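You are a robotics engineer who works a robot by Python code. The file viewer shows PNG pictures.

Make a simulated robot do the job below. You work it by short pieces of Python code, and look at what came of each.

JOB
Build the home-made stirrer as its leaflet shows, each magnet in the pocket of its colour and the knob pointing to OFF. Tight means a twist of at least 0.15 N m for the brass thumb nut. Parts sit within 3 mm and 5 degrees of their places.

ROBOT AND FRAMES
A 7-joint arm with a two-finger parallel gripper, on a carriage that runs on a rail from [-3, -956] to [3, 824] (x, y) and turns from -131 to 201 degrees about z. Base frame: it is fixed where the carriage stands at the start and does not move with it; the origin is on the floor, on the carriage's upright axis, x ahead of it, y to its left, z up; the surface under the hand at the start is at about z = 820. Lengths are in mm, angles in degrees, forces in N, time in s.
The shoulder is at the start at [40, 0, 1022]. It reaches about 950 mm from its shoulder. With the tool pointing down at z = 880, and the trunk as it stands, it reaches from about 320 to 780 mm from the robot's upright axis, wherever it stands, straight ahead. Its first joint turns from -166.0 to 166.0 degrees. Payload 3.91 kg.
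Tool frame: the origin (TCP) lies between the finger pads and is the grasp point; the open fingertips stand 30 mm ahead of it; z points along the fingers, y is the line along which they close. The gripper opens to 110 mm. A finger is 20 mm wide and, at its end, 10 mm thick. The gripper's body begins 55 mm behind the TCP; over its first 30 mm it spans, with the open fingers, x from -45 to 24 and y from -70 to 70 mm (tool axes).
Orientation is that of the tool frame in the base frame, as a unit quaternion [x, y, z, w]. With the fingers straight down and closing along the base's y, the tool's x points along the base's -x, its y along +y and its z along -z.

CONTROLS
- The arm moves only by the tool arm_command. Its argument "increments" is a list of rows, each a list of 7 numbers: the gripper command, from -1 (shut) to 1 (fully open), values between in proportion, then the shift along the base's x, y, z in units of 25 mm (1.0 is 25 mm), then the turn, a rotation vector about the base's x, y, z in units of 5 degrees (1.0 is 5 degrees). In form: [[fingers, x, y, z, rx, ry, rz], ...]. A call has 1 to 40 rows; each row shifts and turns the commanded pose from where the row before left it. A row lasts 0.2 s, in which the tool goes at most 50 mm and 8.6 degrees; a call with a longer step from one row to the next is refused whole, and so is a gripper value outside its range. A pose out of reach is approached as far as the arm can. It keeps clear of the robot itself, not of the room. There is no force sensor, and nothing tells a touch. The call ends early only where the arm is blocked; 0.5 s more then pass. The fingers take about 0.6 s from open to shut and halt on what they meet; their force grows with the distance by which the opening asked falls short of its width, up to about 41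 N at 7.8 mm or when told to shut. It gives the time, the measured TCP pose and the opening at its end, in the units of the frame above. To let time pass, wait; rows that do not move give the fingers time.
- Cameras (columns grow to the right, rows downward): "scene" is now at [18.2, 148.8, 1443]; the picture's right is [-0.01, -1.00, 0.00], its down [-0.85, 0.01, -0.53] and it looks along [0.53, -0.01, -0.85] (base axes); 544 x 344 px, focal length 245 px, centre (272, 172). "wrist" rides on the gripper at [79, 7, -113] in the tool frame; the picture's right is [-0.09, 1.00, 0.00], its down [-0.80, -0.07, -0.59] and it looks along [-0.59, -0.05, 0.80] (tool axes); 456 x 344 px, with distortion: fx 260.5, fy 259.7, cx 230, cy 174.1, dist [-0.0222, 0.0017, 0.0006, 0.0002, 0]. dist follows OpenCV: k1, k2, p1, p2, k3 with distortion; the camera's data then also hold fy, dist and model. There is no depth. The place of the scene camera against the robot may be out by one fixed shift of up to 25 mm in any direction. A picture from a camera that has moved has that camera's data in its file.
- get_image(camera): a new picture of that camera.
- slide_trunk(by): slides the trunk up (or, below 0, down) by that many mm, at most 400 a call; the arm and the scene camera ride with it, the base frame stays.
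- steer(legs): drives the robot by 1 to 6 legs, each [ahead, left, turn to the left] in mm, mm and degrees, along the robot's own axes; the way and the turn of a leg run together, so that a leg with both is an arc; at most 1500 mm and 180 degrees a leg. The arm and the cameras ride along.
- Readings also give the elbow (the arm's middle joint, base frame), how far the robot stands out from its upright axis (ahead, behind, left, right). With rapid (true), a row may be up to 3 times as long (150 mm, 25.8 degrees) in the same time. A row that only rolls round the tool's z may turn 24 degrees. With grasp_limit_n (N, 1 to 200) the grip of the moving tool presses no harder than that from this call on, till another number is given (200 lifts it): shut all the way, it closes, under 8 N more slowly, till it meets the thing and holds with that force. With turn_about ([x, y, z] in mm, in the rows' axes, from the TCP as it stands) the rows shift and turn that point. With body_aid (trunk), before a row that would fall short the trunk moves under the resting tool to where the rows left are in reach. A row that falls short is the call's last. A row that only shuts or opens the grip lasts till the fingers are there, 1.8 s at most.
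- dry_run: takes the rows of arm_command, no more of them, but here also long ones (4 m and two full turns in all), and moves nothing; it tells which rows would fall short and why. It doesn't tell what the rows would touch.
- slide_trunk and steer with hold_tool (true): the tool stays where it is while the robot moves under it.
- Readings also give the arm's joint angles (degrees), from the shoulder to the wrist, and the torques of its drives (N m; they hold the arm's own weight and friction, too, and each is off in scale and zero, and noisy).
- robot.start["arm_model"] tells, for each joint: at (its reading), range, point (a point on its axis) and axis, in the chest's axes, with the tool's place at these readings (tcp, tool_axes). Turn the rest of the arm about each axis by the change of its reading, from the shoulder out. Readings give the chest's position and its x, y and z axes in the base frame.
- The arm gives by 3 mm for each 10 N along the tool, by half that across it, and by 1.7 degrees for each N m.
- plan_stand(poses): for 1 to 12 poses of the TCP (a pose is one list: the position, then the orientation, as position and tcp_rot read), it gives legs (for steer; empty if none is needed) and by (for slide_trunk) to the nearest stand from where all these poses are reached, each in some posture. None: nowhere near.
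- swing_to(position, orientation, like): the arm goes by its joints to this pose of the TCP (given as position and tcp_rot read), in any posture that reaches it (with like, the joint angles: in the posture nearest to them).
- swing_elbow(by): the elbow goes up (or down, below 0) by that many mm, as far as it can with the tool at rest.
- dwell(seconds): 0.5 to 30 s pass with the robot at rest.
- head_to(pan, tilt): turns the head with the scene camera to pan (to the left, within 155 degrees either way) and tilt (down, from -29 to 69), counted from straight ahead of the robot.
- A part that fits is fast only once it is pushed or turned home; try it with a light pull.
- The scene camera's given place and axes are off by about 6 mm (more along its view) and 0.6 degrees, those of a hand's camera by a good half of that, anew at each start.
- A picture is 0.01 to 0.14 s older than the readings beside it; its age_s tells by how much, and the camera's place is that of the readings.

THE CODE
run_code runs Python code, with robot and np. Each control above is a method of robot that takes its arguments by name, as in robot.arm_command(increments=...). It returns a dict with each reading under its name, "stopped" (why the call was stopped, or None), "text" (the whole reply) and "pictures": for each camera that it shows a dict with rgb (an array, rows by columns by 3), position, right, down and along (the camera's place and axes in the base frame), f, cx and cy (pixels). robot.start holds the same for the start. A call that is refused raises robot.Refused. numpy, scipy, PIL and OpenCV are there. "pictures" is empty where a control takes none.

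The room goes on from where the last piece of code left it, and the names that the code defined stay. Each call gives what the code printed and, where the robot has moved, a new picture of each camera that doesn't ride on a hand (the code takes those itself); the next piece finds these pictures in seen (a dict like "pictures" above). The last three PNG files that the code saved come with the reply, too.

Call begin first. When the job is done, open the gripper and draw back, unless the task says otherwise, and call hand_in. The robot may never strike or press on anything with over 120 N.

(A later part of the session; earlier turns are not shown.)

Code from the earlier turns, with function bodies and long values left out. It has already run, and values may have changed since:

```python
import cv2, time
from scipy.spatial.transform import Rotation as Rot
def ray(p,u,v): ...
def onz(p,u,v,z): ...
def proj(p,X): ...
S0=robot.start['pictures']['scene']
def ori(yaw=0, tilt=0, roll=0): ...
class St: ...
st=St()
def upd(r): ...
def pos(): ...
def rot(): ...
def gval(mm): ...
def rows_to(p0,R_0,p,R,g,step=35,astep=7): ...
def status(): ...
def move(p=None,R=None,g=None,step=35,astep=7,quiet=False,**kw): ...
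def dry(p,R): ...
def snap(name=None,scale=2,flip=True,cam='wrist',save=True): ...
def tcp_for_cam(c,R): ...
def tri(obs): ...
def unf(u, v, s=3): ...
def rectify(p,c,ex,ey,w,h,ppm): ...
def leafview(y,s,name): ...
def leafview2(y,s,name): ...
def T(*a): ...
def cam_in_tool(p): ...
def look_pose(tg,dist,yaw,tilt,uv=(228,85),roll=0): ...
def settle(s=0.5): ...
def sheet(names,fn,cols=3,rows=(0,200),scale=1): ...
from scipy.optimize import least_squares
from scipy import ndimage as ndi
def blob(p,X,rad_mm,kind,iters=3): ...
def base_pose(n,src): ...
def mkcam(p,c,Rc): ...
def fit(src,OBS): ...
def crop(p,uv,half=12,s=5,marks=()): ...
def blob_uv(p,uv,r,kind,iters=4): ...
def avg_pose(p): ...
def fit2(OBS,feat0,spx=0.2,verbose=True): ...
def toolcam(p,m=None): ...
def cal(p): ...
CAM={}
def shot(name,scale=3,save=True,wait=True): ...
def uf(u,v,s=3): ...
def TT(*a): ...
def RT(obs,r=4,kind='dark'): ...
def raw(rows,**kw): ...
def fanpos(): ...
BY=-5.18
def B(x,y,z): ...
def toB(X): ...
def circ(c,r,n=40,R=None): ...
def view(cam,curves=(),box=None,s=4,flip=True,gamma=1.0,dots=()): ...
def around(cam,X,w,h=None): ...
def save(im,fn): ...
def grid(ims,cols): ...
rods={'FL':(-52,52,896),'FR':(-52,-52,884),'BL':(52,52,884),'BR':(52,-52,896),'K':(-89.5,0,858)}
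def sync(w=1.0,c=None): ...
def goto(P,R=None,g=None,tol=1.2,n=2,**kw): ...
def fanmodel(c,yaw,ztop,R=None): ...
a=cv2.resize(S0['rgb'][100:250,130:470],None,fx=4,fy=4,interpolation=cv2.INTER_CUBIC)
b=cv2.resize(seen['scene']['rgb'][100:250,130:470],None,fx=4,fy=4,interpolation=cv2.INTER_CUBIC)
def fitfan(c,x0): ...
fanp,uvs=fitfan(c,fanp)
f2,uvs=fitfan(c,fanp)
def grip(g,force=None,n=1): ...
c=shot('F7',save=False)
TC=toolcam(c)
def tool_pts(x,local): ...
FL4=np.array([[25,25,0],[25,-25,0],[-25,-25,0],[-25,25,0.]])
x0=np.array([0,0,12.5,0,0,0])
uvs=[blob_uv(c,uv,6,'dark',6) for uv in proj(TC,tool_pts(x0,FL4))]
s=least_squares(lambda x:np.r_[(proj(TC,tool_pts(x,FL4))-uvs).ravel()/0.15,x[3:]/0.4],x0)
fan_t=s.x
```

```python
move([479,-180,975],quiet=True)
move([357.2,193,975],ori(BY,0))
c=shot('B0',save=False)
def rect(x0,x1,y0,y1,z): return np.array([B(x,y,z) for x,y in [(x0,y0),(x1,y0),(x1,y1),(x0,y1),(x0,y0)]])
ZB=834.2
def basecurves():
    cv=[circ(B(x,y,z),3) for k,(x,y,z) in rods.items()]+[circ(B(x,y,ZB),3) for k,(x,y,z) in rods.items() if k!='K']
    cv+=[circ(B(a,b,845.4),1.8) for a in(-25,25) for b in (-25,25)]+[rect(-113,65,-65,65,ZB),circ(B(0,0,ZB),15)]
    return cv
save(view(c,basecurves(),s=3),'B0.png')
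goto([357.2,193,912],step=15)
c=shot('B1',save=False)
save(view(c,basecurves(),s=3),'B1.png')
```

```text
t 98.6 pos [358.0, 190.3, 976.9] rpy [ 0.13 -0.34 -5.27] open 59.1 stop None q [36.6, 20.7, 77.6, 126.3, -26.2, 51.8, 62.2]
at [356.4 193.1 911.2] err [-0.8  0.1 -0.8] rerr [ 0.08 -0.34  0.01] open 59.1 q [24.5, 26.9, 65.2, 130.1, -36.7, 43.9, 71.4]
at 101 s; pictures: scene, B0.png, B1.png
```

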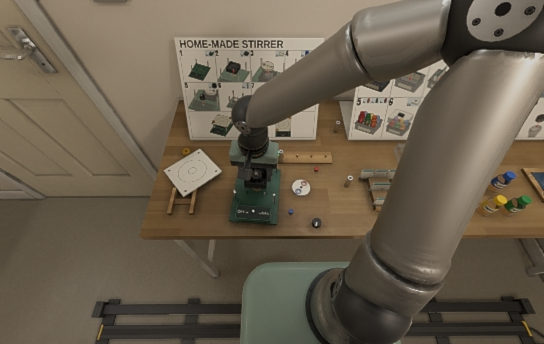

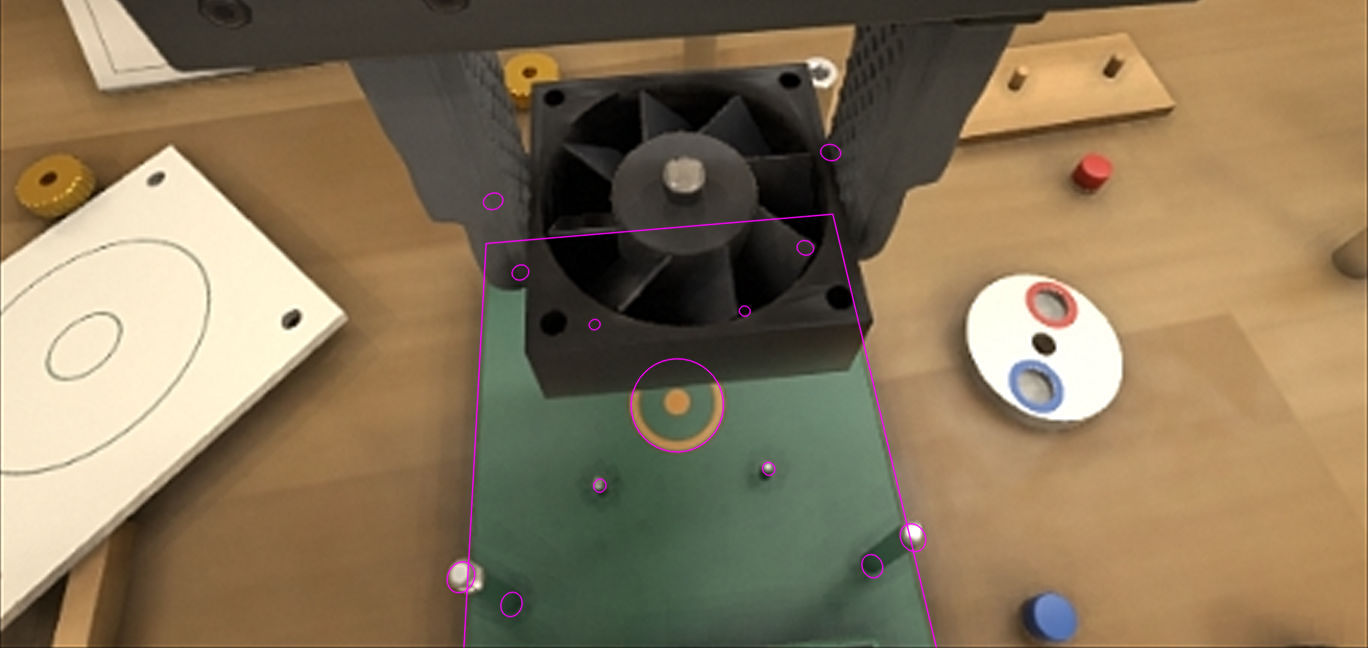

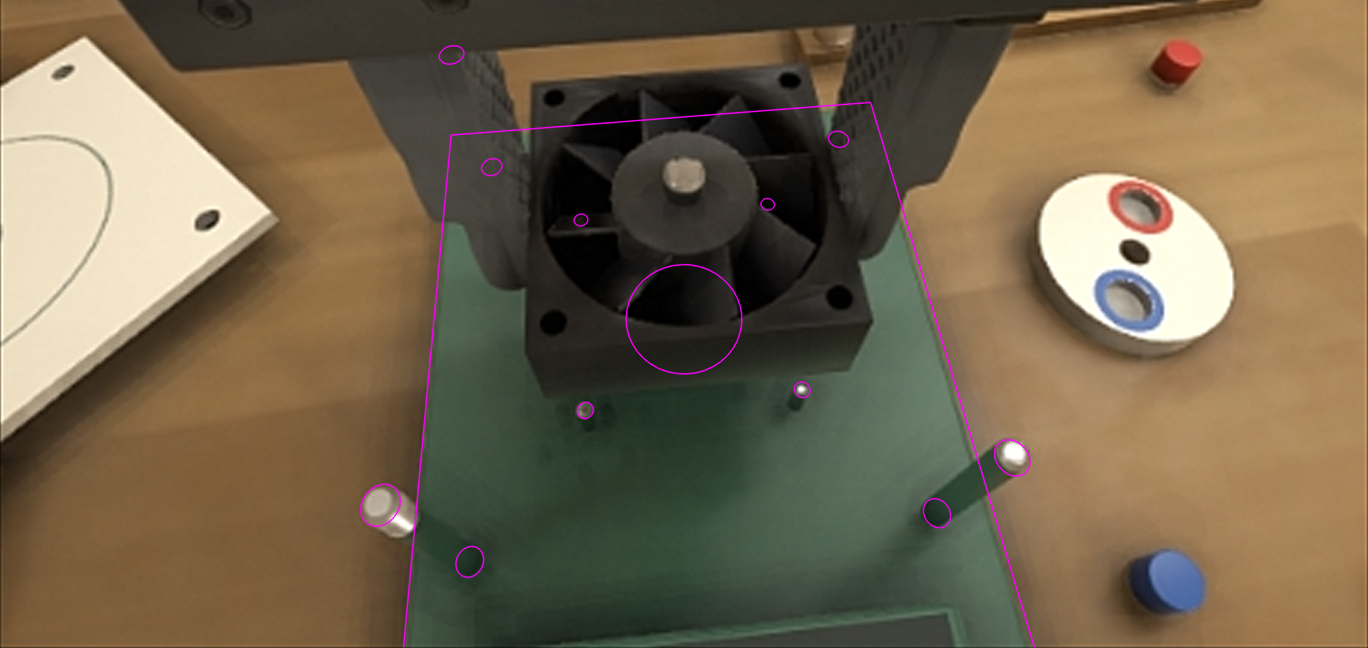

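```python
def held(c,x,local): # tool-frame pose -> world
    return c['tcpf']+c['Rf'].apply(tool_pts(x,np.atleast_2d(local)))
pins=np.array([onz(c,*blob_uv(c,proj(c,B(-25,b,845.4))[0],5,'R'),845.4) for b in (25,-25)])
print([toB(p).round(2) for p in pins])
hb=held(c,fan_t,FL4+[0,0,25]); print([toB(p).round(2) for p in hb])
d=pins.mean(0)-hb[:2].mean(0); print(d)
move(st.cp+[d[0],d[1],-26],step=10)
c=shot('B2',save=False); print(c['tcpf'].round(2))
hb=held(c,fan_t,FL4+[0,0,25]); print([toB(p).round(2) for p in hb])
save(view(c,basecurves(),s=3),'B2.png')
for k in ('FL','FR'):
    X=B(*rods[k]); 
    for n in('B1','B2'):
        cc=CAM[n]; uv=blob_uv(cc,proj(cc,X)[0],9,'bright'); print(k,n,toB(onz(cc,*uv,X[2])).round(2))
```

```text
[array([-25.01,  25.54, 845.4 ]), array([-24.97, -24.87, 845.4 ])]
[array([-25.89,  25.04, 873.37]), array([-25.92, -24.96, 873.27]), array([ 24.08, -24.99, 873.26]), array([ 24.11,  25.01, 873.36])]
[  0.93808894   0.20672726 -27.91864895]
t 102.0 pos [357.6, 193.8, 885.0] rpy [ 0.13 -0.34 -5.16] open 59.1 stop None q [19.7, 29.5, 59.7, 130.9, -41.0, 40.6, 74.9]
[357.82 193.9  884.82]
[array([-24.44,  25.99, 847.26]), array([-24.49, -24.01, 847.14]), array([ 25.51, -24.06, 847.13]), array([ 25.56,  25.94, 847.25])]
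FL B1 [-53.86  49.64 896.  ]
FL B2 [-54.28  48.4  896.  ]
FR B1 [-51.24 -52.68 884.  ]
FR B2 [-50.78 -52.53 884.  ]
at 102 s; pictures: scene, B2.png
```

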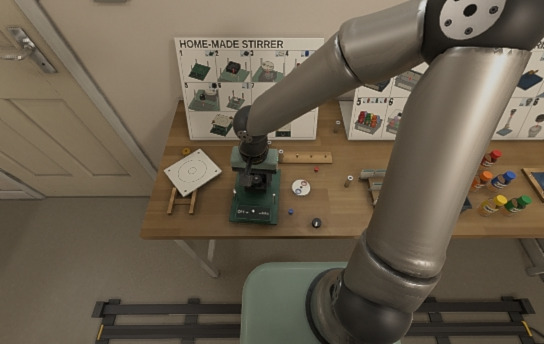

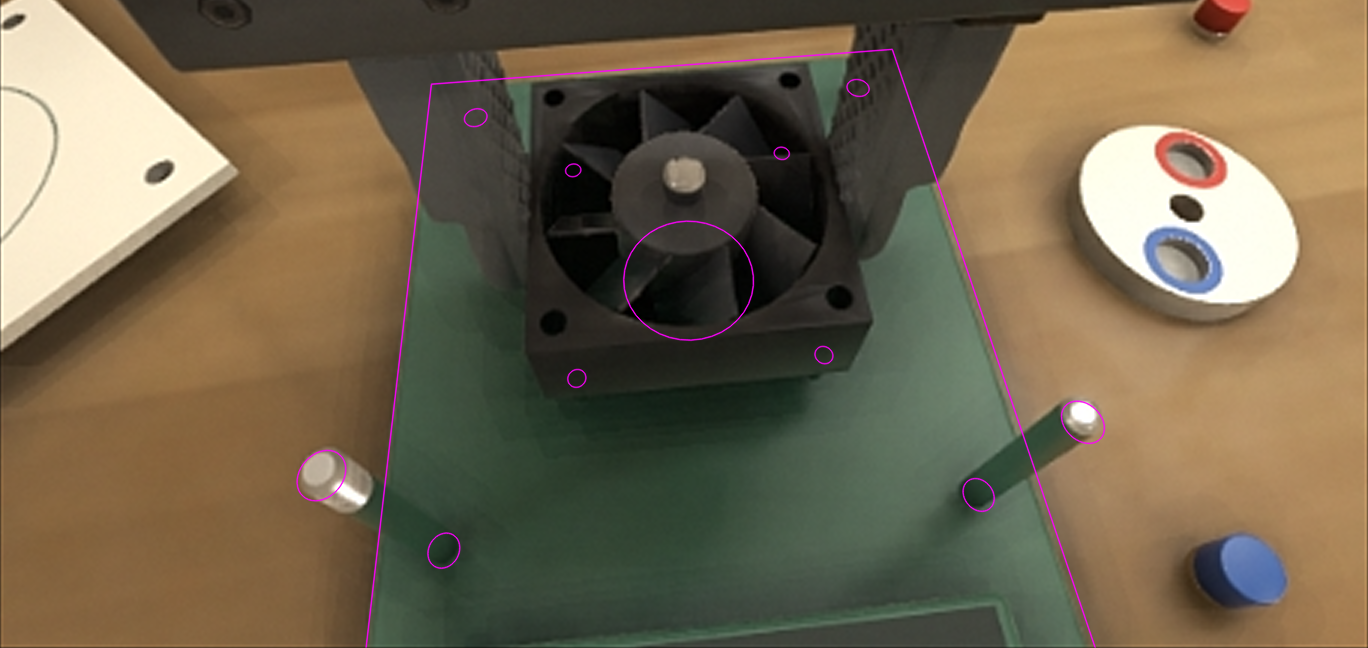

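```python
def inhand_fan(c):
    uvs=[blob_uv(c,uv,6,'dark',6) for uv in proj(TC,tool_pts(fan_t,FL4))]
    s=least_squares(lambda x:np.r_[(proj(TC,tool_pts(x,FL4))-uvs).ravel()/0.15,x[3:]/2],fan_t); return s.x
move(st.cp+[-0.2,-0.3,0],quiet=True)
for dz in (-3,-3,-3,-3,-2,-2):
    move(st.cp+[0,0,dz],step=1.5,quiet=True); c=cal(snap(save=False))
    lag=c['tcpf']-st.cp
    print(st.cp[2].round(1),c['tcpf'].round(1),'lag',lag.round(1),'hand',inhand_fan(c).round(1),st.r['joint torques'])
    if lag[2]>2.5: break
c=shot('B3',save=False)
save(view(c,basecurves(),s=3),'B3.png')
```

```text
883.0 [357.6 192.4 882.1] lag [-0.3 -0.5 -0.9] hand [ 0.  -0.1 12.5  0.1  0.6  0.2] [0.89, -11.9, 4.84, -5.0, -0.01, 0.04, 0.1]
880.0 [358.8 193.4 878.9] lag [ 0.8  0.5 -1.1] hand [-0.  -0.1 12.5  0.   0.6  0.1] [1.17, -11.77, 4.77, -5.17, -0.12, -0.11, 0.08]
877.0 [359.  193.  876.6] lag [ 1.1  0.1 -0.4] hand [-0.  -0.1 12.5  0.1  0.6  0.2] [1.61, -11.64, 3.85, -6.01, -0.5, -0.26, 0.16]
874.0 [357.3 193.5 874. ] lag [-0.6  0.6  0. ] hand [ 0.  -0.1 12.5  0.1  0.6  0.2] [0.9, -11.39, 4.59, -4.7, -0.17, -0.09, 0.13]
872.0 [357.6 194.1 871.5] lag [-0.4  1.2 -0.5] hand [ 0.  -0.  12.5  0.1  0.6  0.2] [0.9, -11.96, 4.92, -4.73, -0.02, -0.09, 0.08]
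870.0 [358.  193.4 870.4] lag [0.1 0.5 0.4] hand [ 0.  -0.  12.5  0.   0.6  0.2] [2.19, -9.97, 2.7, -3.03, -0.01, 0.33, 0.06]
at 108 s; pictures: scene, B3.png
```

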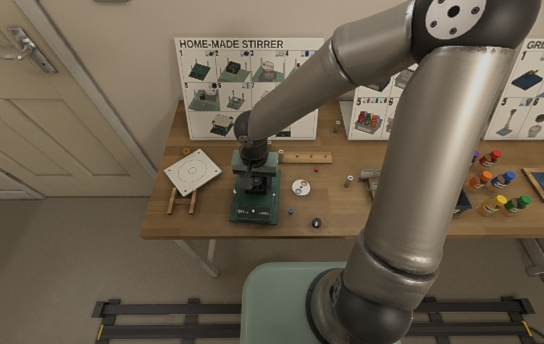

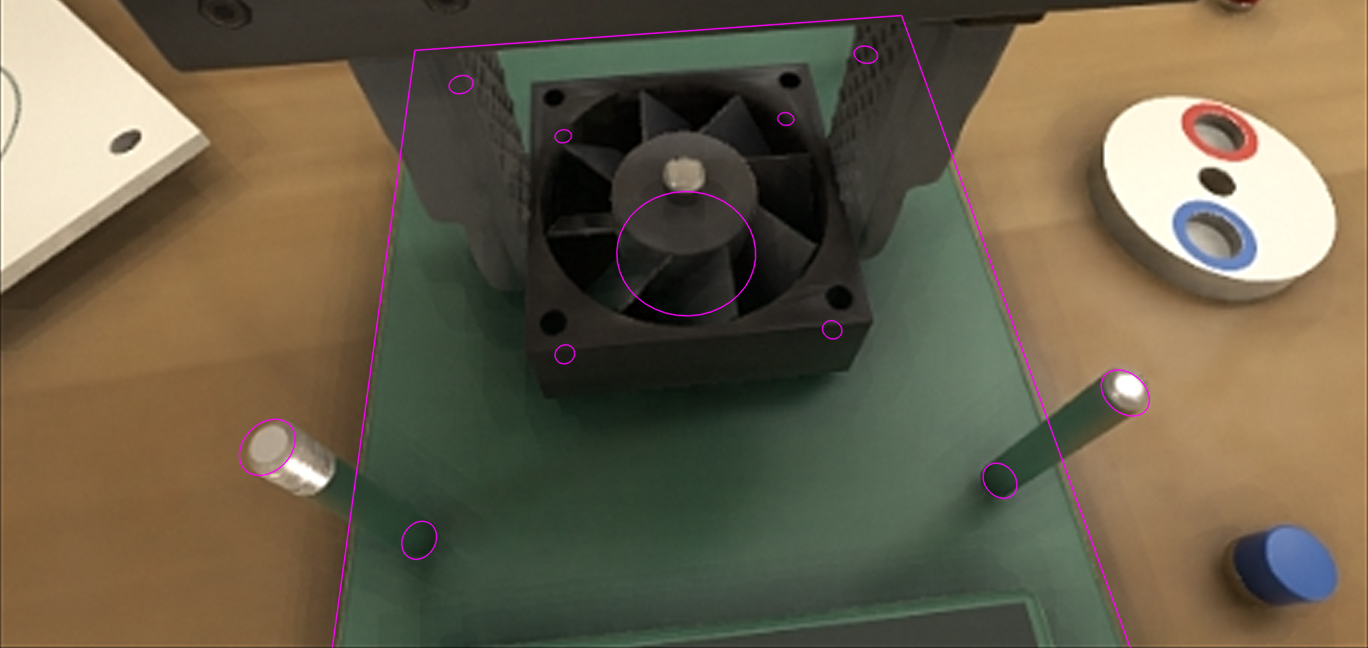

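```python
AM=robot.start['arm_model']
def fk(q,r=None):
    r=r or st.r
    T=np.eye(4); pts=[];axs=[]
    for i in range(7):
        a=np.array(AM['axis'][i]); a=a/np.linalg.norm(a); p=np.array(AM['point'][i])
        pts.append(T[:3,:3]@p+T[:3,3]); axs.append(T[:3,:3]@a)
        Rm=Rot.from_rotvec(a*np.radians(q[i]-AM['at'][i])).as_matrix()
        M=np.eye(4); M[:3,:3]=Rm; M[:3,3]=p-Rm@p; T=T@M
    tcp=T[:3,:3]@np.array(AM['tcp'])+T[:3,3]
    C=np.array(r['chest axes']).T; c0=np.array(r['chest position'])
    return np.array(pts)@C.T+c0,np.array(axs)@C.T,C@tcp+c0
def jac(q=None):
    q=st.r['joint angles'] if q is None else q
    pts,axs,tcp=fk(q)
    return np.vstack([np.cross(axs,(tcp-pts)/1000).T,axs.T])
def tq(): return np.array(st.r['joint torques'])
def force(t0,t=None):
    # force on the tool from outside (N), from the change of drive torques
    t=tq() if t is None else t
    J=jac(); w=1/np.array([.4,.4,.4,.3,.15,.15,.05])
    A=J.T*w[:,None]; A=np.vstack([A,np.hstack([np.zeros((3,3)),np.eye(3)/0.2])])
    return np.linalg.lstsq(A,np.r_[-(t-t0)*w,0,0,0],rcond=None)[0]
print(fk(st.r['joint angles'])[2],pos())
t0=np.array([0.95,-11.8,4.8,-4.85,-0.07,-0.06,0.09])
print(force(t0).round(1))
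for dz in (-2,-2):
    move(st.cp+[0,0,dz],step=1,quiet=True); c=cal(snap(save=False))
    print(st.cp[2].round(1),c['tcpf'].round(1),'hand',inhand_fan(c).round(1),force(t0).round(1))
```

```text
[357.95264394 193.65686076 870.37946937] [357.3 193.6 870.7]
[-0.   2.3  5.1 -0.1 -0.  -0. ]
868.0 [358.  193.4 870.4] hand [ 0.  -0.  12.5  0.   0.6  0.1] [-1.3 -1.1 15.4 -0.  -0.   0. ]
866.0 [358.  193.4 870.4] hand [-0.  -0.  12.5  0.   0.6  0.2] [-1.3  0.9 18.4 -0.1  0.1 -0. ]
at 109 s; pictures: scene
```

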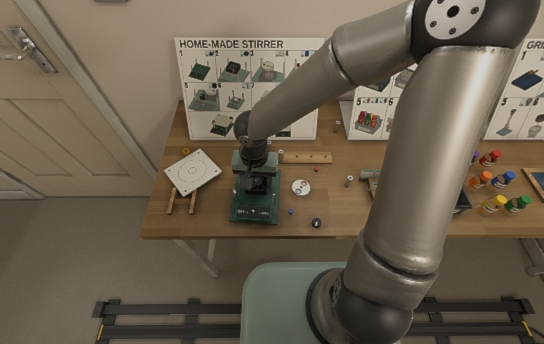

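```python
move(st.cp+[0,0,4.5],quiet=True)
grip(78)
move(st.cp+[0,0,45],step=15,quiet=True)
c=shot('B4',save=False)
fp,uvs=fitfan(c,np.array([357.2,193,BY,858.]))
im1=view(c,basecurves()[:9]+[circ(h,2.5) for h in fanmodel(fp[:2],fp[2],fp[3])],s=3,dots=uvs); save(im1,'B4.png')
move(st.cp+[0,0,35],quiet=True)
DISC=np.array([354.1,64.7,829.])
move([354,64.7,950],ori(-25,0),g=70,quiet=True)
goto([354.1,64.7,900])
c=shot('D0')
```

```text
opening 78.0 None
fan [357.98 192.96  -5.17 858.32] 0.19
at [354.2  64.8 900.8] err [0.1 0.1 0.8] rerr [-0.18 -0.26 -0.07] open 69.9 q [47.6, 19.5, 65.4, 139.1, -31.2, 36.6, 67.6]
at 115 s; pictures: scene, B4.png, D0.png
```

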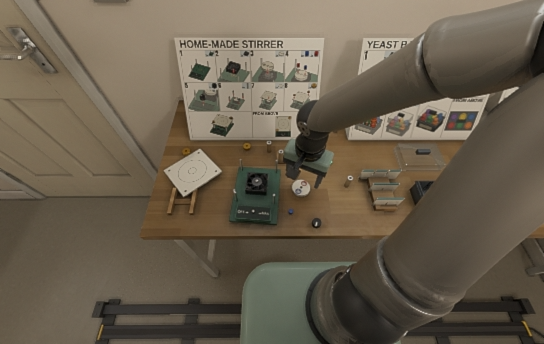

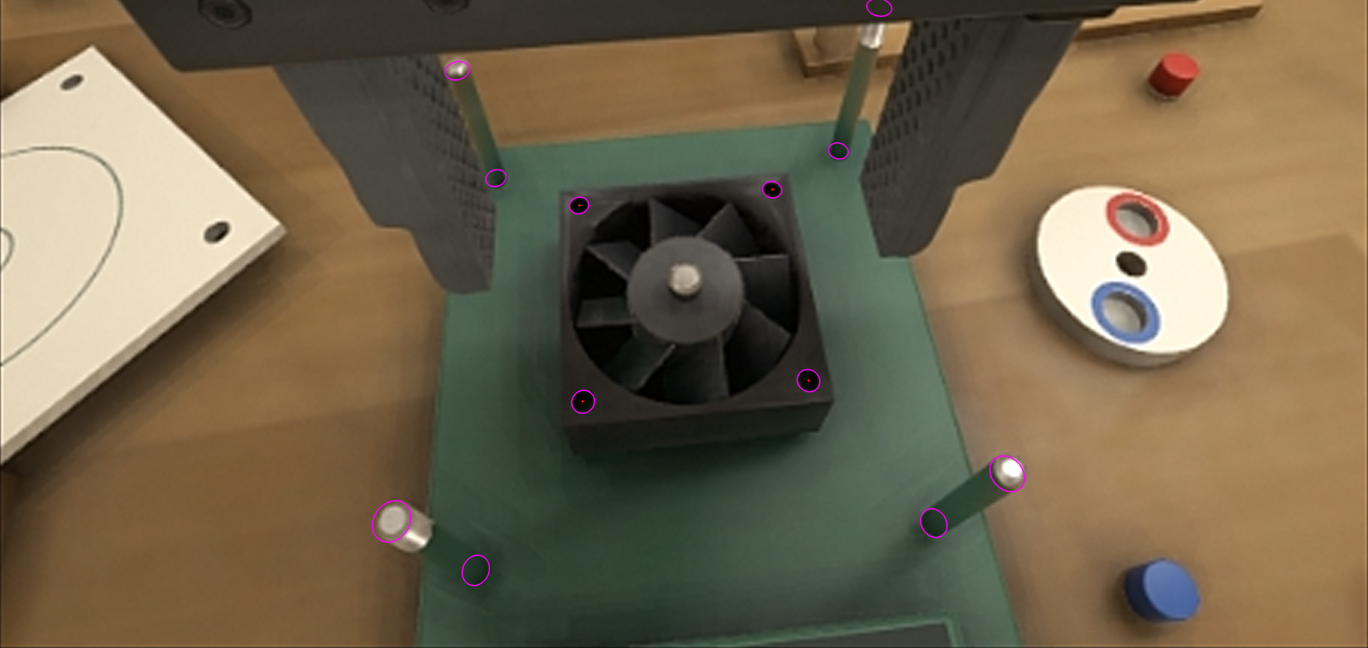

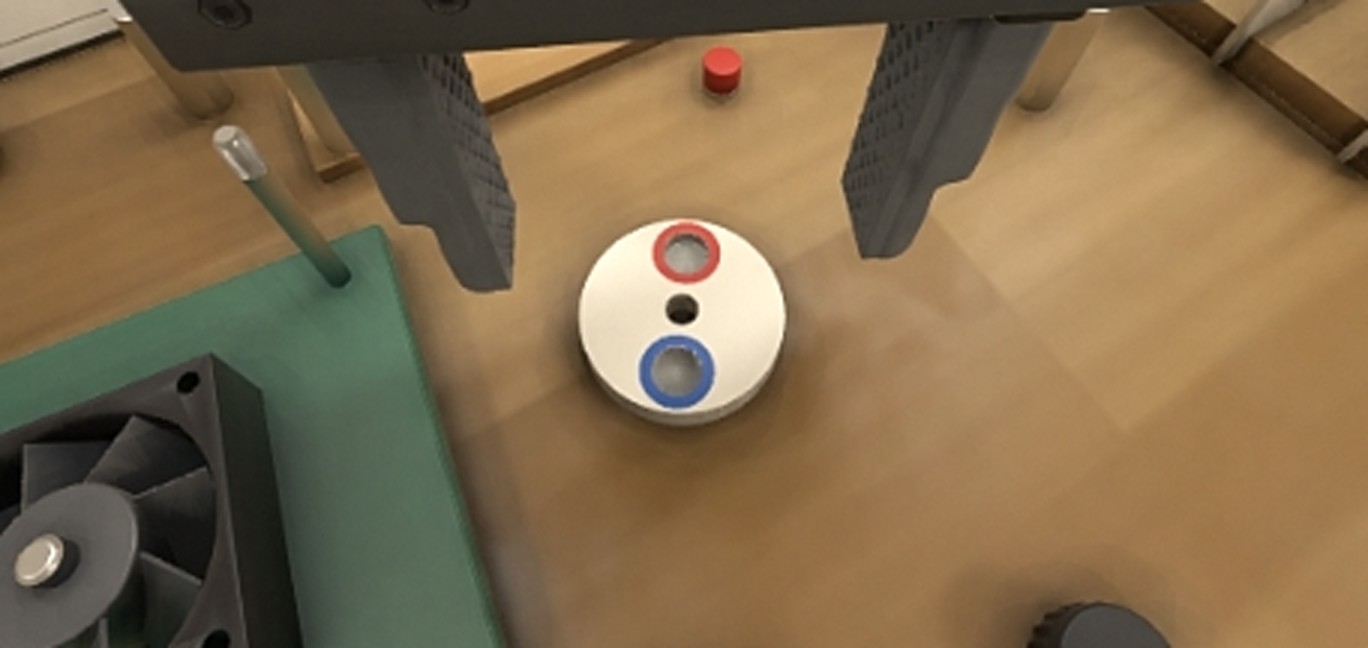

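```python
def sample(im,uv):
    return np.stack([ndi.map_coordinates(im[...,k],[uv[...,1],uv[...,0]],order=1,mode='nearest') for k in range(3)],-1)
def arc(c,r,a0=0,a1=360,n=36,R=None):
    a=np.radians(np.linspace(a0,a1,n,endpoint=(a1-a0<360))); 
    P=np.stack([r*np.cos(a),r*np.sin(a),0*a],1); Tn=np.stack([-np.sin(a),np.cos(a),0*a],1)
    if R is not None: P=R.apply(P); Tn=R.apply(Tn)
    return P+np.array(c,float),Tn
def seg(a,b,n=12):
    a=np.array(a,float); b=np.array(b,float); t=np.linspace(0,1,n)[:,None]
    return a+(b-a)*t, np.tile((b-a)/np.linalg.norm(b-a),(n,1))
def sil(cam,c0,c1,r,n=10,sides=(1,-1)):
    c0=np.array(c0,float); c1=np.array(c1,float); ax=(c1-c0)/np.linalg.norm(c1-c0)
    v=np.array(cam['position'])-c0; v-=ax*(v@ax); d=np.linalg.norm(v); v/=d; w=np.cross(ax,v)
    ca=r/d; sa=np.sqrt(1-ca*ca)
    return [seg(c0+r*(ca*v+s*sa*w),c1+r*(ca*v+s*sa*w),n) for s in sides]
def edgefit(cams,model,x0,sig=None,ws=(4,2.5,1.5),minstr=4,verbose=True,mask=None):
    if isinstance(cams,dict): cams=[cams]
    x0=np.array(x0,float); x=x0.copy()
    sig=np.full(len(x0),1e3) if sig is None else np.array(sig,float)
    ims=[c['rgb'].astype(float) for c in cams]
    def geo(c,x):
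        m=model(c,x); return np.vstack([a for a,b in m]),np.vstack([b for a,b in m])
    for w in ws:
        data=[]
        for c,im in zip(cams,ims):
            P,Tn=geo(c,x); uv=proj(c,P); t=proj(c,P+0.2*Tn)-uv; t/=np.linalg.norm(t,axis=1,keepdims=True)+1e-9
            nr=np.stack([-t[:,1],t[:,0]],1); ss=np.arange(-w,w+.01,0.25)
            def prof(o): return np.mean([sample(im,uv[:,None]+nr[:,None]*(ss[None,:,None]+o)+t[:,None]*k) for k in(-0.6,0,0.6)],0)
            g=np.linalg.norm(prof(0.7)-prof(-0.7),axis=2); g=ndi.gaussian_filter1d(g,1.5,axis=1,mode='nearest')
            j=g.argmax(1); ok=(j>0)&(j<len(ss)-1); jj=np.clip(j,1,len(ss)-2); ii=np.arange(len(j))
            a,b,cc=g[ii,jj-1],g[ii,jj],g[ii,jj+1]; off=ss[jj]+0.25*0.5*(a-cc)/(a-2*b+cc-1e-9)
            ok&=(b>minstr)&(uv[:,0]>3)&(uv[:,0]<452)&(uv[:,1]>3)&(uv[:,1]<(195+(uv[:,0]-55)*0.0))
            if mask is not None: ok&=mask(uv)
            data.append((c,uv+nr*off[:,None],nr,ok))
        def res(x):
            return np.concatenate([(((proj(c,geo(c,x)[0])-tg)*nr).sum(1))[ok]/0.3 for c,tg,nr,ok in data]+[(x-x0)/sig])
        s=least_squares(res,x,loss='cauchy',f_scale=1.5,x_scale=1.0); x=s.x
    r=s.fun[:-len(x)]*0.3
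    if verbose: print('fit',x.round(2),'n',len(r),'of',sum(len(d[3]) for d in data),'med',np.median(np.abs(r)).round(2))
    return x,[d[1][d[3]] for d in data]
def show(cam,model,x,X,w=120,h=90,s=6,dots=(),gamma=1.0):
    return view(cam,[a for a,b in model(cam,x)],around(cam,X,w,h),s=s,dots=dots,gamma=gamma)
def discmodel(cam,x):
    # x,y,z,yaw,R,pitch,rring,rhole
    c=x[:3]; d=np.array([np.cos(np.radians(x[3])),np.sin(np.radians(x[3])),0])*x[5]
    return [arc(c,x[4],n=48),arc(c+d,x[6],n=24),arc(c-d,x[6],n=24),arc(c,x[7],n=16)]
xd,dots=edgefit([CAM['D0']],discmodel,[354.1,64.7,829,-33,26,16,9,4.2],sig=[9,9,0.5,20,3,3,3,3],ws=(6,4,2.5,1.5))
im1=show(CAM['D0'],discmodel,xd,xd[:3],dots=dots[0],s=5)
xd2,dots=edgefit([CAM[n] for n in ['D0','B4','B3','B1','C6','C0','A3']],discmodel,xd)
im2=show(CAM['B3'],discmodel,xd2,xd2[:3],dots=dots[2],s=5)
def shaft(cam,x): return [arc(x[:3],x[3],n=20)]
im3=view(CAM['D0'],[circ([357.6,193,z],4) for z in (858,862,866)],around(CAM['D0'],[357,193,862],60,45),s=10)
im4=view(CAM['B3'],[circ([357.6,193,z],4) for z in (858,862,866)],around(CAM['B3'],[357,193,862],60,45),s=10)
save(grid([im1,im2,im3,im4],2),'d.png')
print(fk(st.r['joint angles'])[2],pos(),c['tcpf'])
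```

```text
fit [355.25  64.76 829.   -34.93  26.07  16.01   9.05   4.13] n 106 of 112 med 0.06
fit [354.15  64.72 829.52 -35.07  26.01  16.     9.01   4.01] n 724 of 784 med 0.15
[354.8367503   65.8229089  899.87348571] [354.5  64.7 900.2] [354.32267587  64.87985052 900.68454392]
at 115 s; pictures: d.png
```

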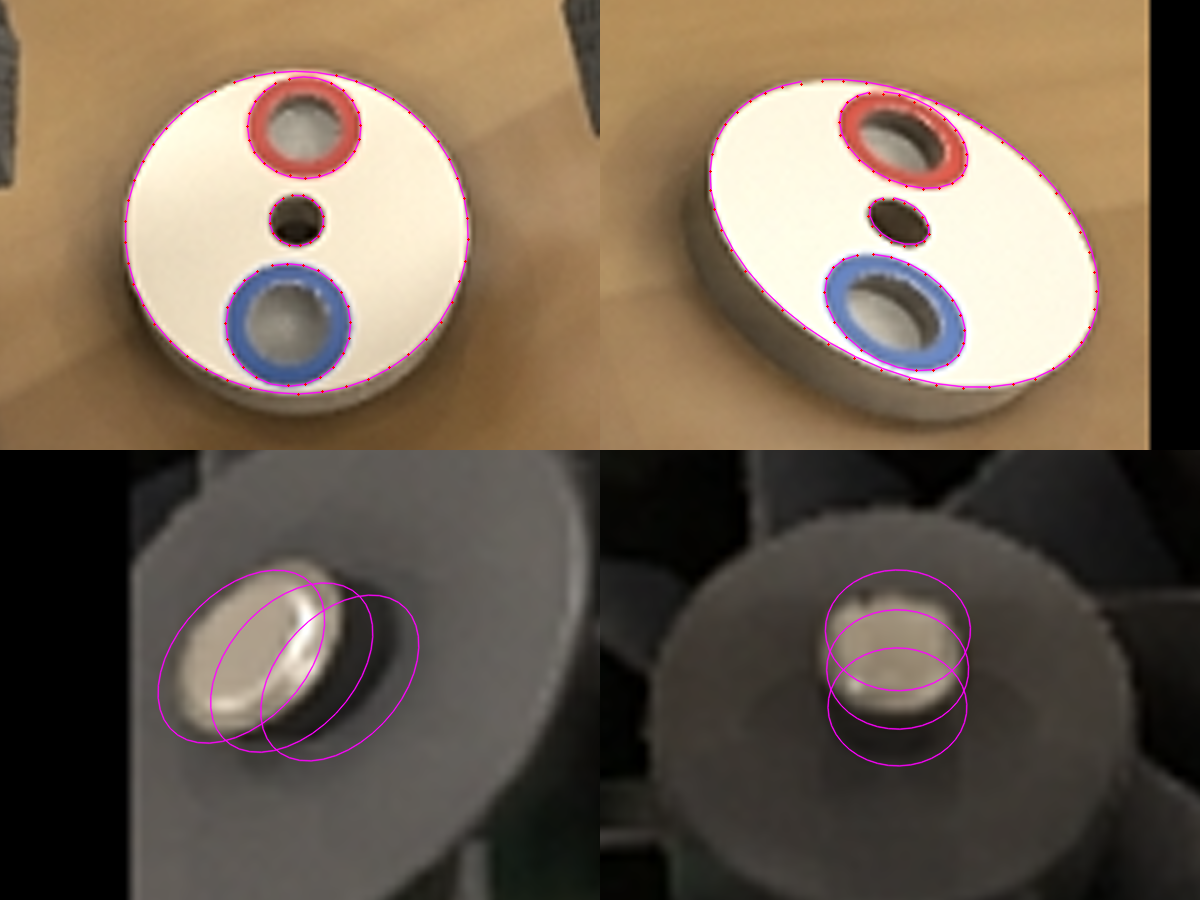

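```python
def disc4(cam,x): return discmodel(cam,np.r_[x,26,16,9,4])
move([354.5,64.7,880],ori(-35.07,0),quiet=True,step=15)
c=shot('D1',save=False); xd,_=edgefit(c,disc4,[354.2,64.7,829.3,-35]); print(c['tcpf'].round(2))
assert np.linalg.norm(xd[:2]-[354.3,64.7])<3
d=xd[:3]-c['tcpf']
move(st.cp+[d[0],d[1],d[2]+22.5],step=8,quiet=True)
c=shot('D2',save=False); xd,_=edgefit(c,disc4,xd); print(c['tcpf'].round(2),st.r['joint angles'])
grip(0,35)
move(st.cp+[0,0,30],step=10,quiet=True)
c=shot('D3',save=False); TC=toolcam(c)
# disc in tool frame: red towards -x
def disct(cam,x):
    R=Rot.from_rotvec(x[3:6],degrees=True); c=x[:3]; d=R.apply([16,0,0])
    return [arc(c,26,-60,60,20,R),arc(c,26,120,240,20,R),arc(c+d,9,n=24,R=R),arc(c-d,9,n=24,R=R),arc(c,4,n=16,R=R)]
disc_t,dots=edgefit(TC,disct,[0,0,22.5,0,0,0],sig=[9,9,9,1,1,5])
save(view(TC,[a for a,b in disct(TC,disc_t)],s=3,dots=dots[0]),'D3.png')
```

```text
fit [354.77  65.44 829.19 -35.  ] n 106 of 112 med 0.09
[354.87  64.99 881.01]
fit [355.74  64.56 828.36 -34.97] n 107 of 112 med 0.09
[356.22  64.02 850.67] [33.9, 25.2, 50.5, 140.3, -42.2, 29.7, 87.2]
opening 51.0 None
fit [ 1.210e+00  1.000e-02  2.158e+01  3.000e-02  1.050e+00 -1.300e-01] n 97 of 104 med 0.12
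at 121 s; pictures: scene, D3.png
```

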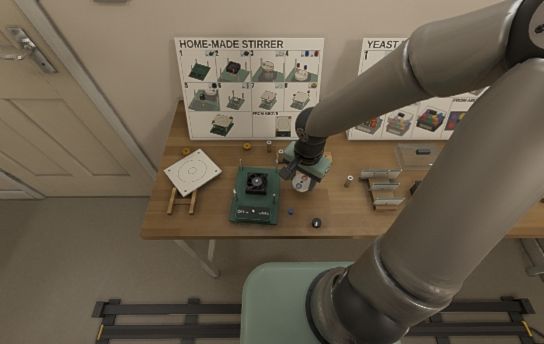

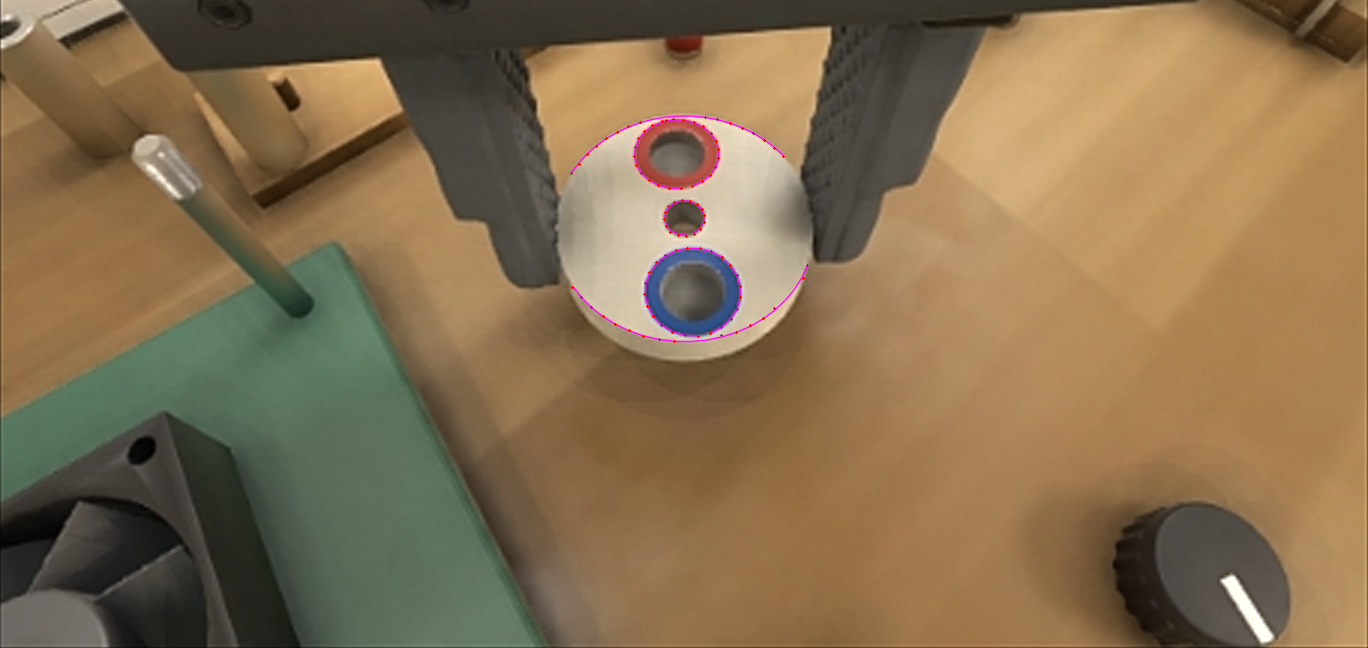

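```python
move([355,64.7,960],quiet=True)
move([357.3,194,960],ori(BY+90,0),quiet=True)
goto([357.3,194.2,910],step=15)
c=shot('D4',save=False)
def fanholes(idx):
    def m(cam,x): return [arc(h,2.5,n=14) for h in fanmodel(x[:2],x[3],x[2])[idx]]
    return m
FANP=np.array([357.4,193.1,858.0,BY])
xf,dots=edgefit(c,fanholes([1,2]),FANP,sig=[5,5,1.5,0.2],minstr=2)
save(view(c,[circ(h,2.5) for h in fanmodel(xf[:2],xf[3],xf[2])]+basecurves()[:9],s=3,dots=dots[0],gamma=0.7),'D4.png')
disc_t2,_=edgefit(toolcam(c),disct,disc_t,sig=[9,9,9,1,1,5])
print(held(c,disc_t,[[0,0,0],[0,0,10]]))
```

```text
at [357.7 193.5 910.8] err [ 0.4 -0.7  0.8] rerr [ 0.    0.   -0.22] open 50.9 q [32.3, 41.0, 79.3, 129.7, -52.0, 54.9, -4.5]
fit [357.85 194.29 857.36  -5.15] n 28 of 28 med 0.31
fit [ 1.230e+00  2.000e-02  2.154e+01 -7.000e-02  1.050e+00 -1.400e-01] n 96 of 104 med 0.11
[[357.45559764 192.33746952 889.29488486]
 [357.44481079 192.154191   879.29657037]]
at 128 s; pictures: scene, D4.png
```

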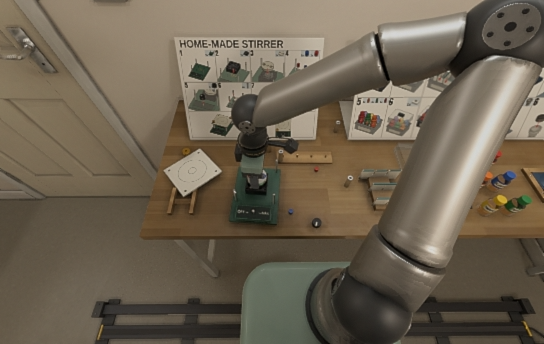

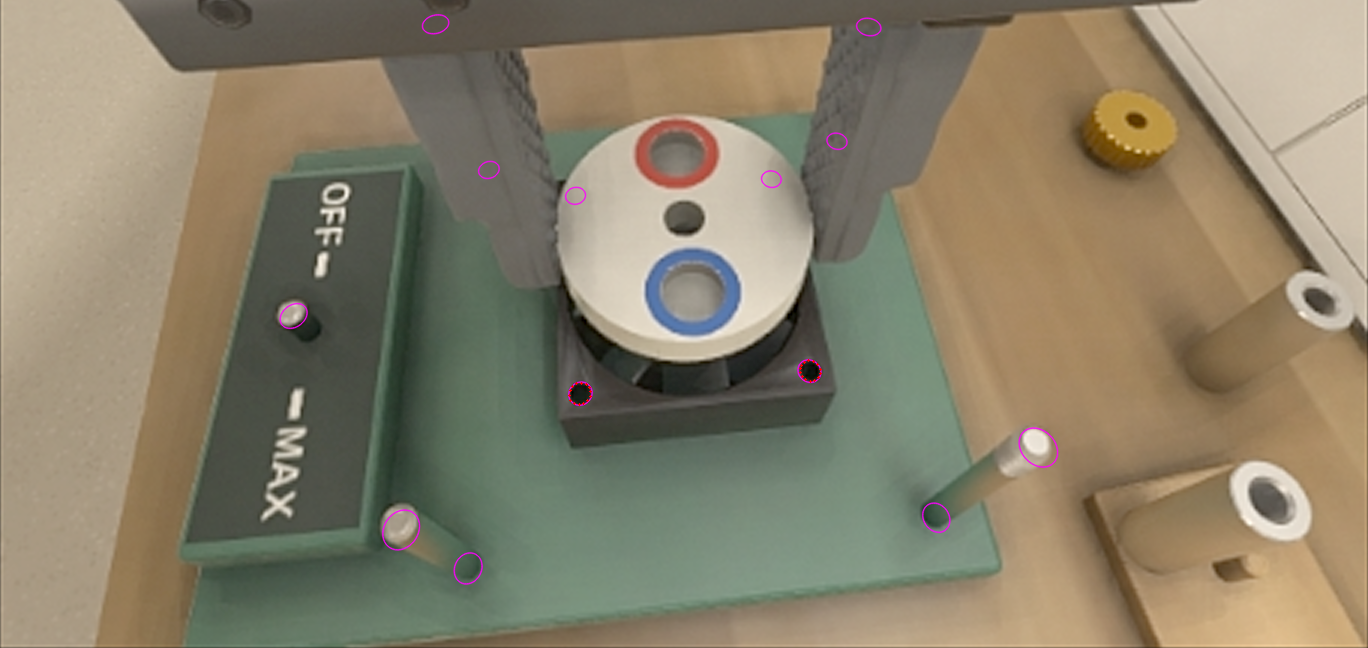

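```python
def level(c,x,w=0.8):
    nz=(c['Rf']*Rot.from_rotvec(x[3:6],degrees=True)).apply([0,0,1]); nz*=np.sign(-nz[2])
    ax=np.cross(nz,[0,0,-1]); return Rot.from_rotvec(ax*w)
def fanholes(idx):
    def m(cam,x): return [arc(h,2.3,n=14) for h in fanmodel(x[:2],x[3],x[2])[idx]]
    return m
def err_disc(c):
    xf,_=edgefit(c,fanholes([1,2]),FANP,sig=[5,5,1.5,0.2],minstr=2,verbose=False)
    b=held(c,disc_t,[0,0,10])[0]
    return xf[:3]+[0,0,7]-b
dR=level(c,disc_t); print(dR.as_rotvec(degrees=True))
e=err_disc(c); move(st.cp+[e[0],e[1],e[2]+5],dR*st.cR,step=5,quiet=True)
for i in range(4):
    c=shot('D5',save=False); e=err_disc(c); print(e.round(2))
    if np.linalg.norm(e[:2])<0.4: break
    move(st.cp+[e[0]*.8,e[1]*.8,0],quiet=True)
def meantq(n=3):
    return np.mean([ (raw([[st.g,0,0,0,0,0,0]]),tq())[1] for _ in range(n)],0)
move(st.cp+[0,0,-2],quiet=True); t0=meantq()
for dz in (-2,-2,-2,-2,-2,-2,-2):
    move(st.cp+[0,0,dz],step=1,quiet=True); c=cal(snap(save=False)); F=force(t0)
    print(st.cp[2].round(1),c['tcpf'].round(1),err_disc(c).round(2),F[:3].round(1))
    if F[2]>12: break
c=shot('D6'); disc_t2,_=edgefit(toolcam(c),disct,disc_t,sig=[9,9,9,1,1,5])
```

```text
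[ 0.84008685 -0.04944328  0.        ]
[ 1.26  0.56 -4.19]
[-0.8  -0.42 -4.17]
[ 0.22 -0.37 -4.17]
[ 0.21 -0.39 -4.08]
896.9 [357.7 194.6 896.3] [ 0.04 -0.43 -0.35] [ 0.3 -0.4  1.4]
894.9 [358.1 195.  896.1] [ 0.   -0.39  0.49] [ 0.3 -0.5  1.3]
892.9 [357.6 194.1 893.4] [-0.01  0.11  3.02] [ 0.3 -0.9  1.6]
890.9 [356.5 194.3 893.6] [0.21 0.23 4.2 ] [-0.5 -0.2  1. ]
888.9 [356.7 194.1 890.5] [-0.12  0.43  6.04] [ 0.4 -0.2  1.9]
886.9 [356.7 194.  890.5] [-0.01  0.46  6.  ] [-1.  -2.2 14.6]
fit [ 1.32e+00  4.00e-02  2.13e+01 -1.00e-02  1.54e+00 -1.00e-01] n 100 of 104 med 0.1
at 138 s; pictures: scene, D6.png
```

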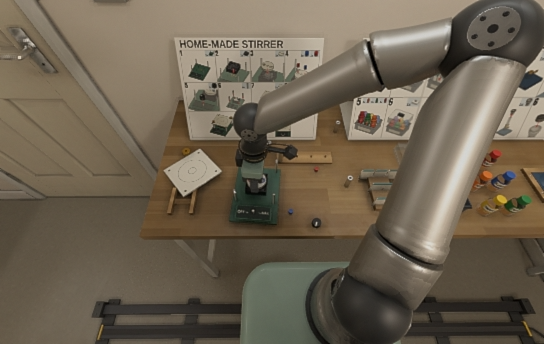

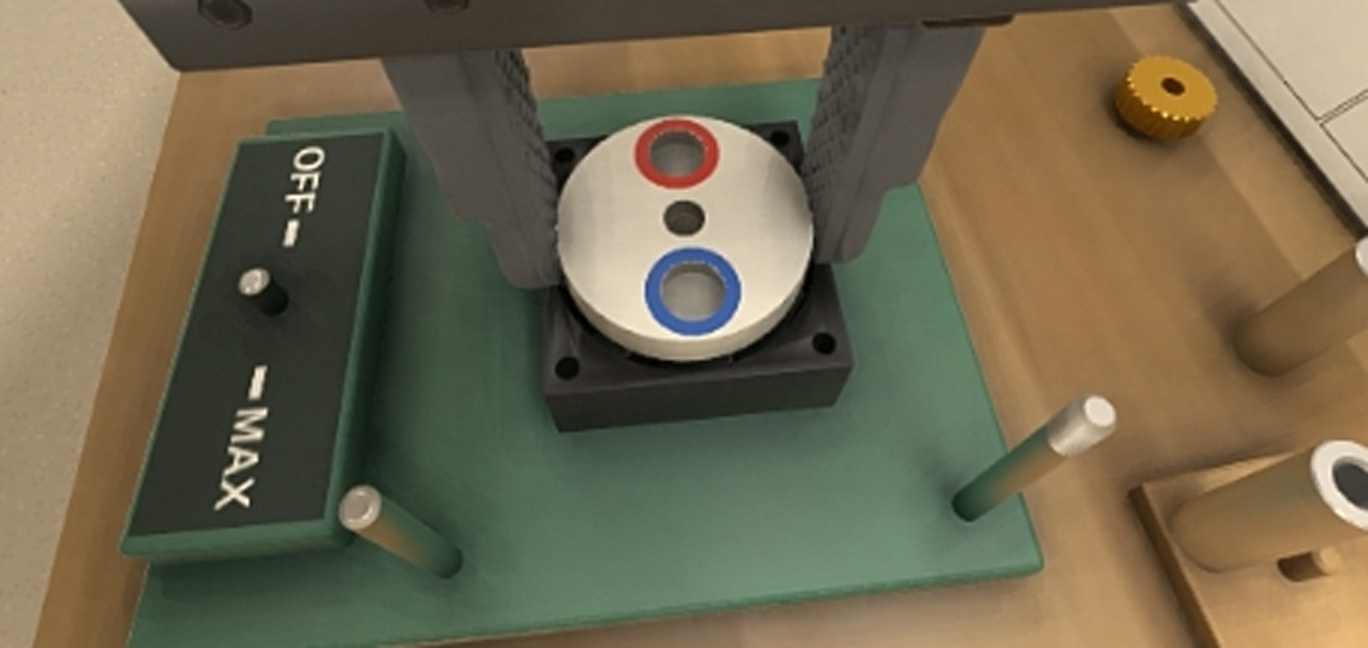

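```python
for dz in (-2,-1.5):
    move(st.cp+[0,0,dz],step=1,quiet=True); c=cal(snap(save=False)); F=force(t0)
    print(st.cp[2].round(1),c['tcpf'].round(1),err_disc(c).round(2),F[:3].round(1))
disc_t2,_=edgefit(toolcam(c),disct,disc_t,sig=[9,9,9,1,1,5])
move(st.cp+[0,0,6],quiet=True); print(force(t0).round(1))
grip(68)
move(st.cp+[0,0,30],step=10,quiet=True)
c=shot('D7')
xd,_=edgefit(c,disc4,[357.4,193.2,869,BY+90])
xf,_=edgefit(c,fanholes([0,1,2,3]),FANP,sig=[5,5,1.5,1],minstr=2)
```

```text
884.9 [356.8 194.1 890.5] [-0.03  0.44  6.04] [-2.9 -3.8 15.3]
883.4 [356.7 194.1 890.4] [-0.03  0.44  6.03] [-4.  -5.8 23.5]
fit [ 1.300e+00  5.000e-02  2.132e+01 -1.000e-02  1.470e+00 -1.100e-01] n 100 of 104 med 0.1
[-3.1 -1.7  5.4  0.1  0.1  0. ]
opening 67.7 None
fit [357.85 194.17 868.8   84.79] n 106 of 112 med 0.08
fit [357.81 194.34 857.93  -5.13] n 53 of 56 med 0.13
at 142 s; pictures: scene, D7.png
```

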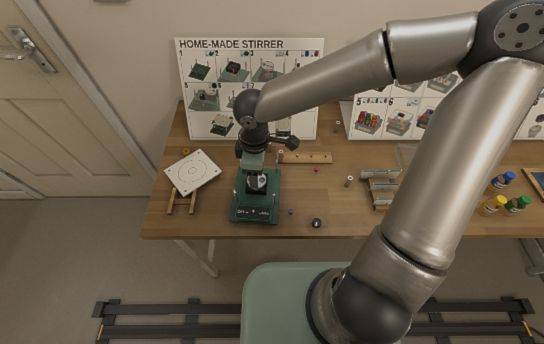

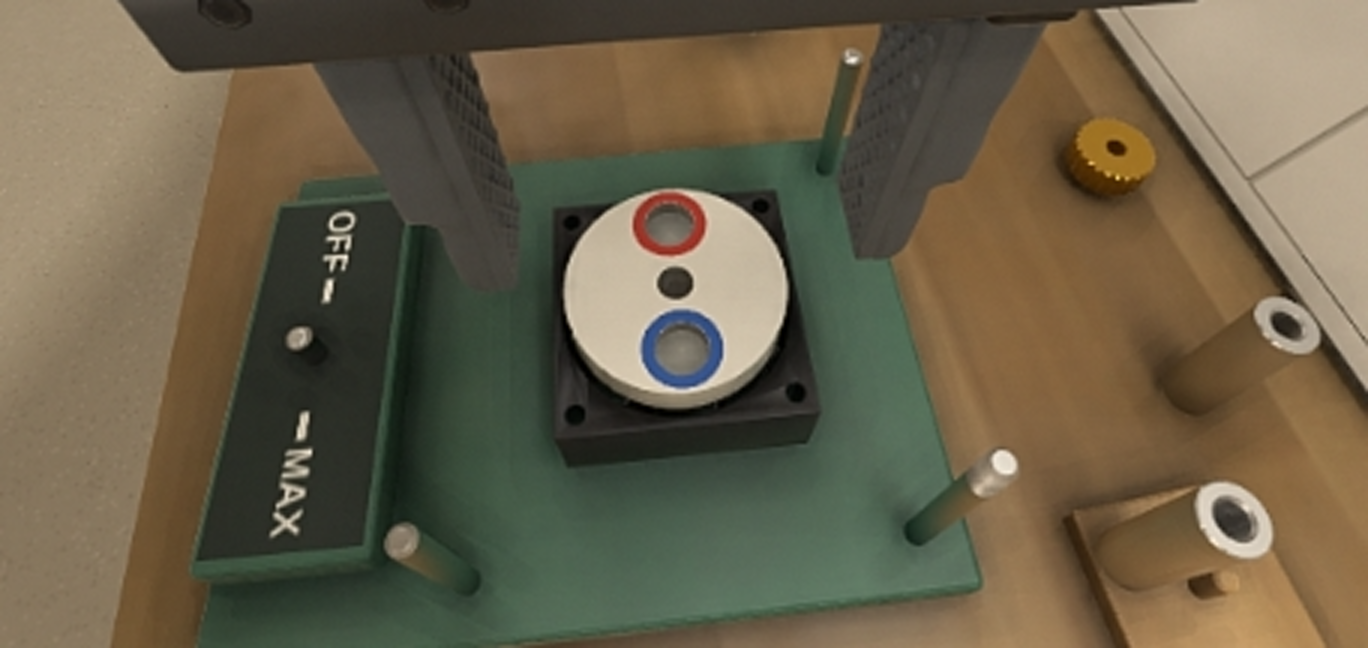

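```python
TC=toolcam(CAM['D3']); Rd=Rot.from_rotvec(disc_t[3:],degrees=True)
def pk(cam,x):
    c=disc_t[:3]; out=[]
    for s in (1,-1):
        p=c+Rd.apply([16*s,0,0]); out+=[arc(p,x[0],n=20,R=Rd),arc(p+[0,0,x[1]],x[2],140,220,n=8,R=Rd)]
    return out
xp,dots=edgefit(TC,pk,[6.4,4,6.4],sig=[1,2,0.1],ws=(2,1.5))
im1=show(TC,pk,xp,disc_t[:3],w=60,h=80,s=10)
im0=view(TC,[],around(TC,disc_t[:3],60,80),s=10)
save(np.hstack([im0,im1]),'pk.png')
move(st.cp+[0,0,35],quiet=True)
RED=np.array([418,11.3,831.])
move([418,11.3,955],ori(10,0),g=34,quiet=True)
goto([418,11.3,885],step=20)
c=shot('M0')
def cyl(h,r=None):
    def m(cam,x):
        rr=x[3] if r is None else r
        return [arc(x[:3],rr,n=24)]+sil(cam,x[:3]-[0,0,1],x[:3]-[0,0,h],rr,n=5)
    return m
xm,dots=edgefit([CAM[n] for n in ['M0','D0','B1','B4','F3','C1','A3']],cyl(7),[418,11.3,831,6],sig=[5,5,3,1])
ims=[view(CAM[n],[circ(xm[:3],xm[3]),circ([xm[0],xm[1],819.3],xm[3])],around(CAM[n],xm[:3]-[0,0,5],40,40),s=10) for n in ['M0','D0','F3']]
save(np.hstack(ims),'m.png')
```

```text
fit [6.06 5.45 6.42] n 52 of 56 med 0.21
at [417.9  12.3 884.3] err [-0.1  1.  -0.7] rerr [ 0.26 -0.24  0.1 ] open 34.5 q [52.2, 33.5, 64.0, 129.7, -45.6, 43.7, 33.7]
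fit [417.    12.98 833.43   5.63] n 159 of 238 med 0.3
at 148 s; pictures: scene, pk.png, M0.png, m.png
```

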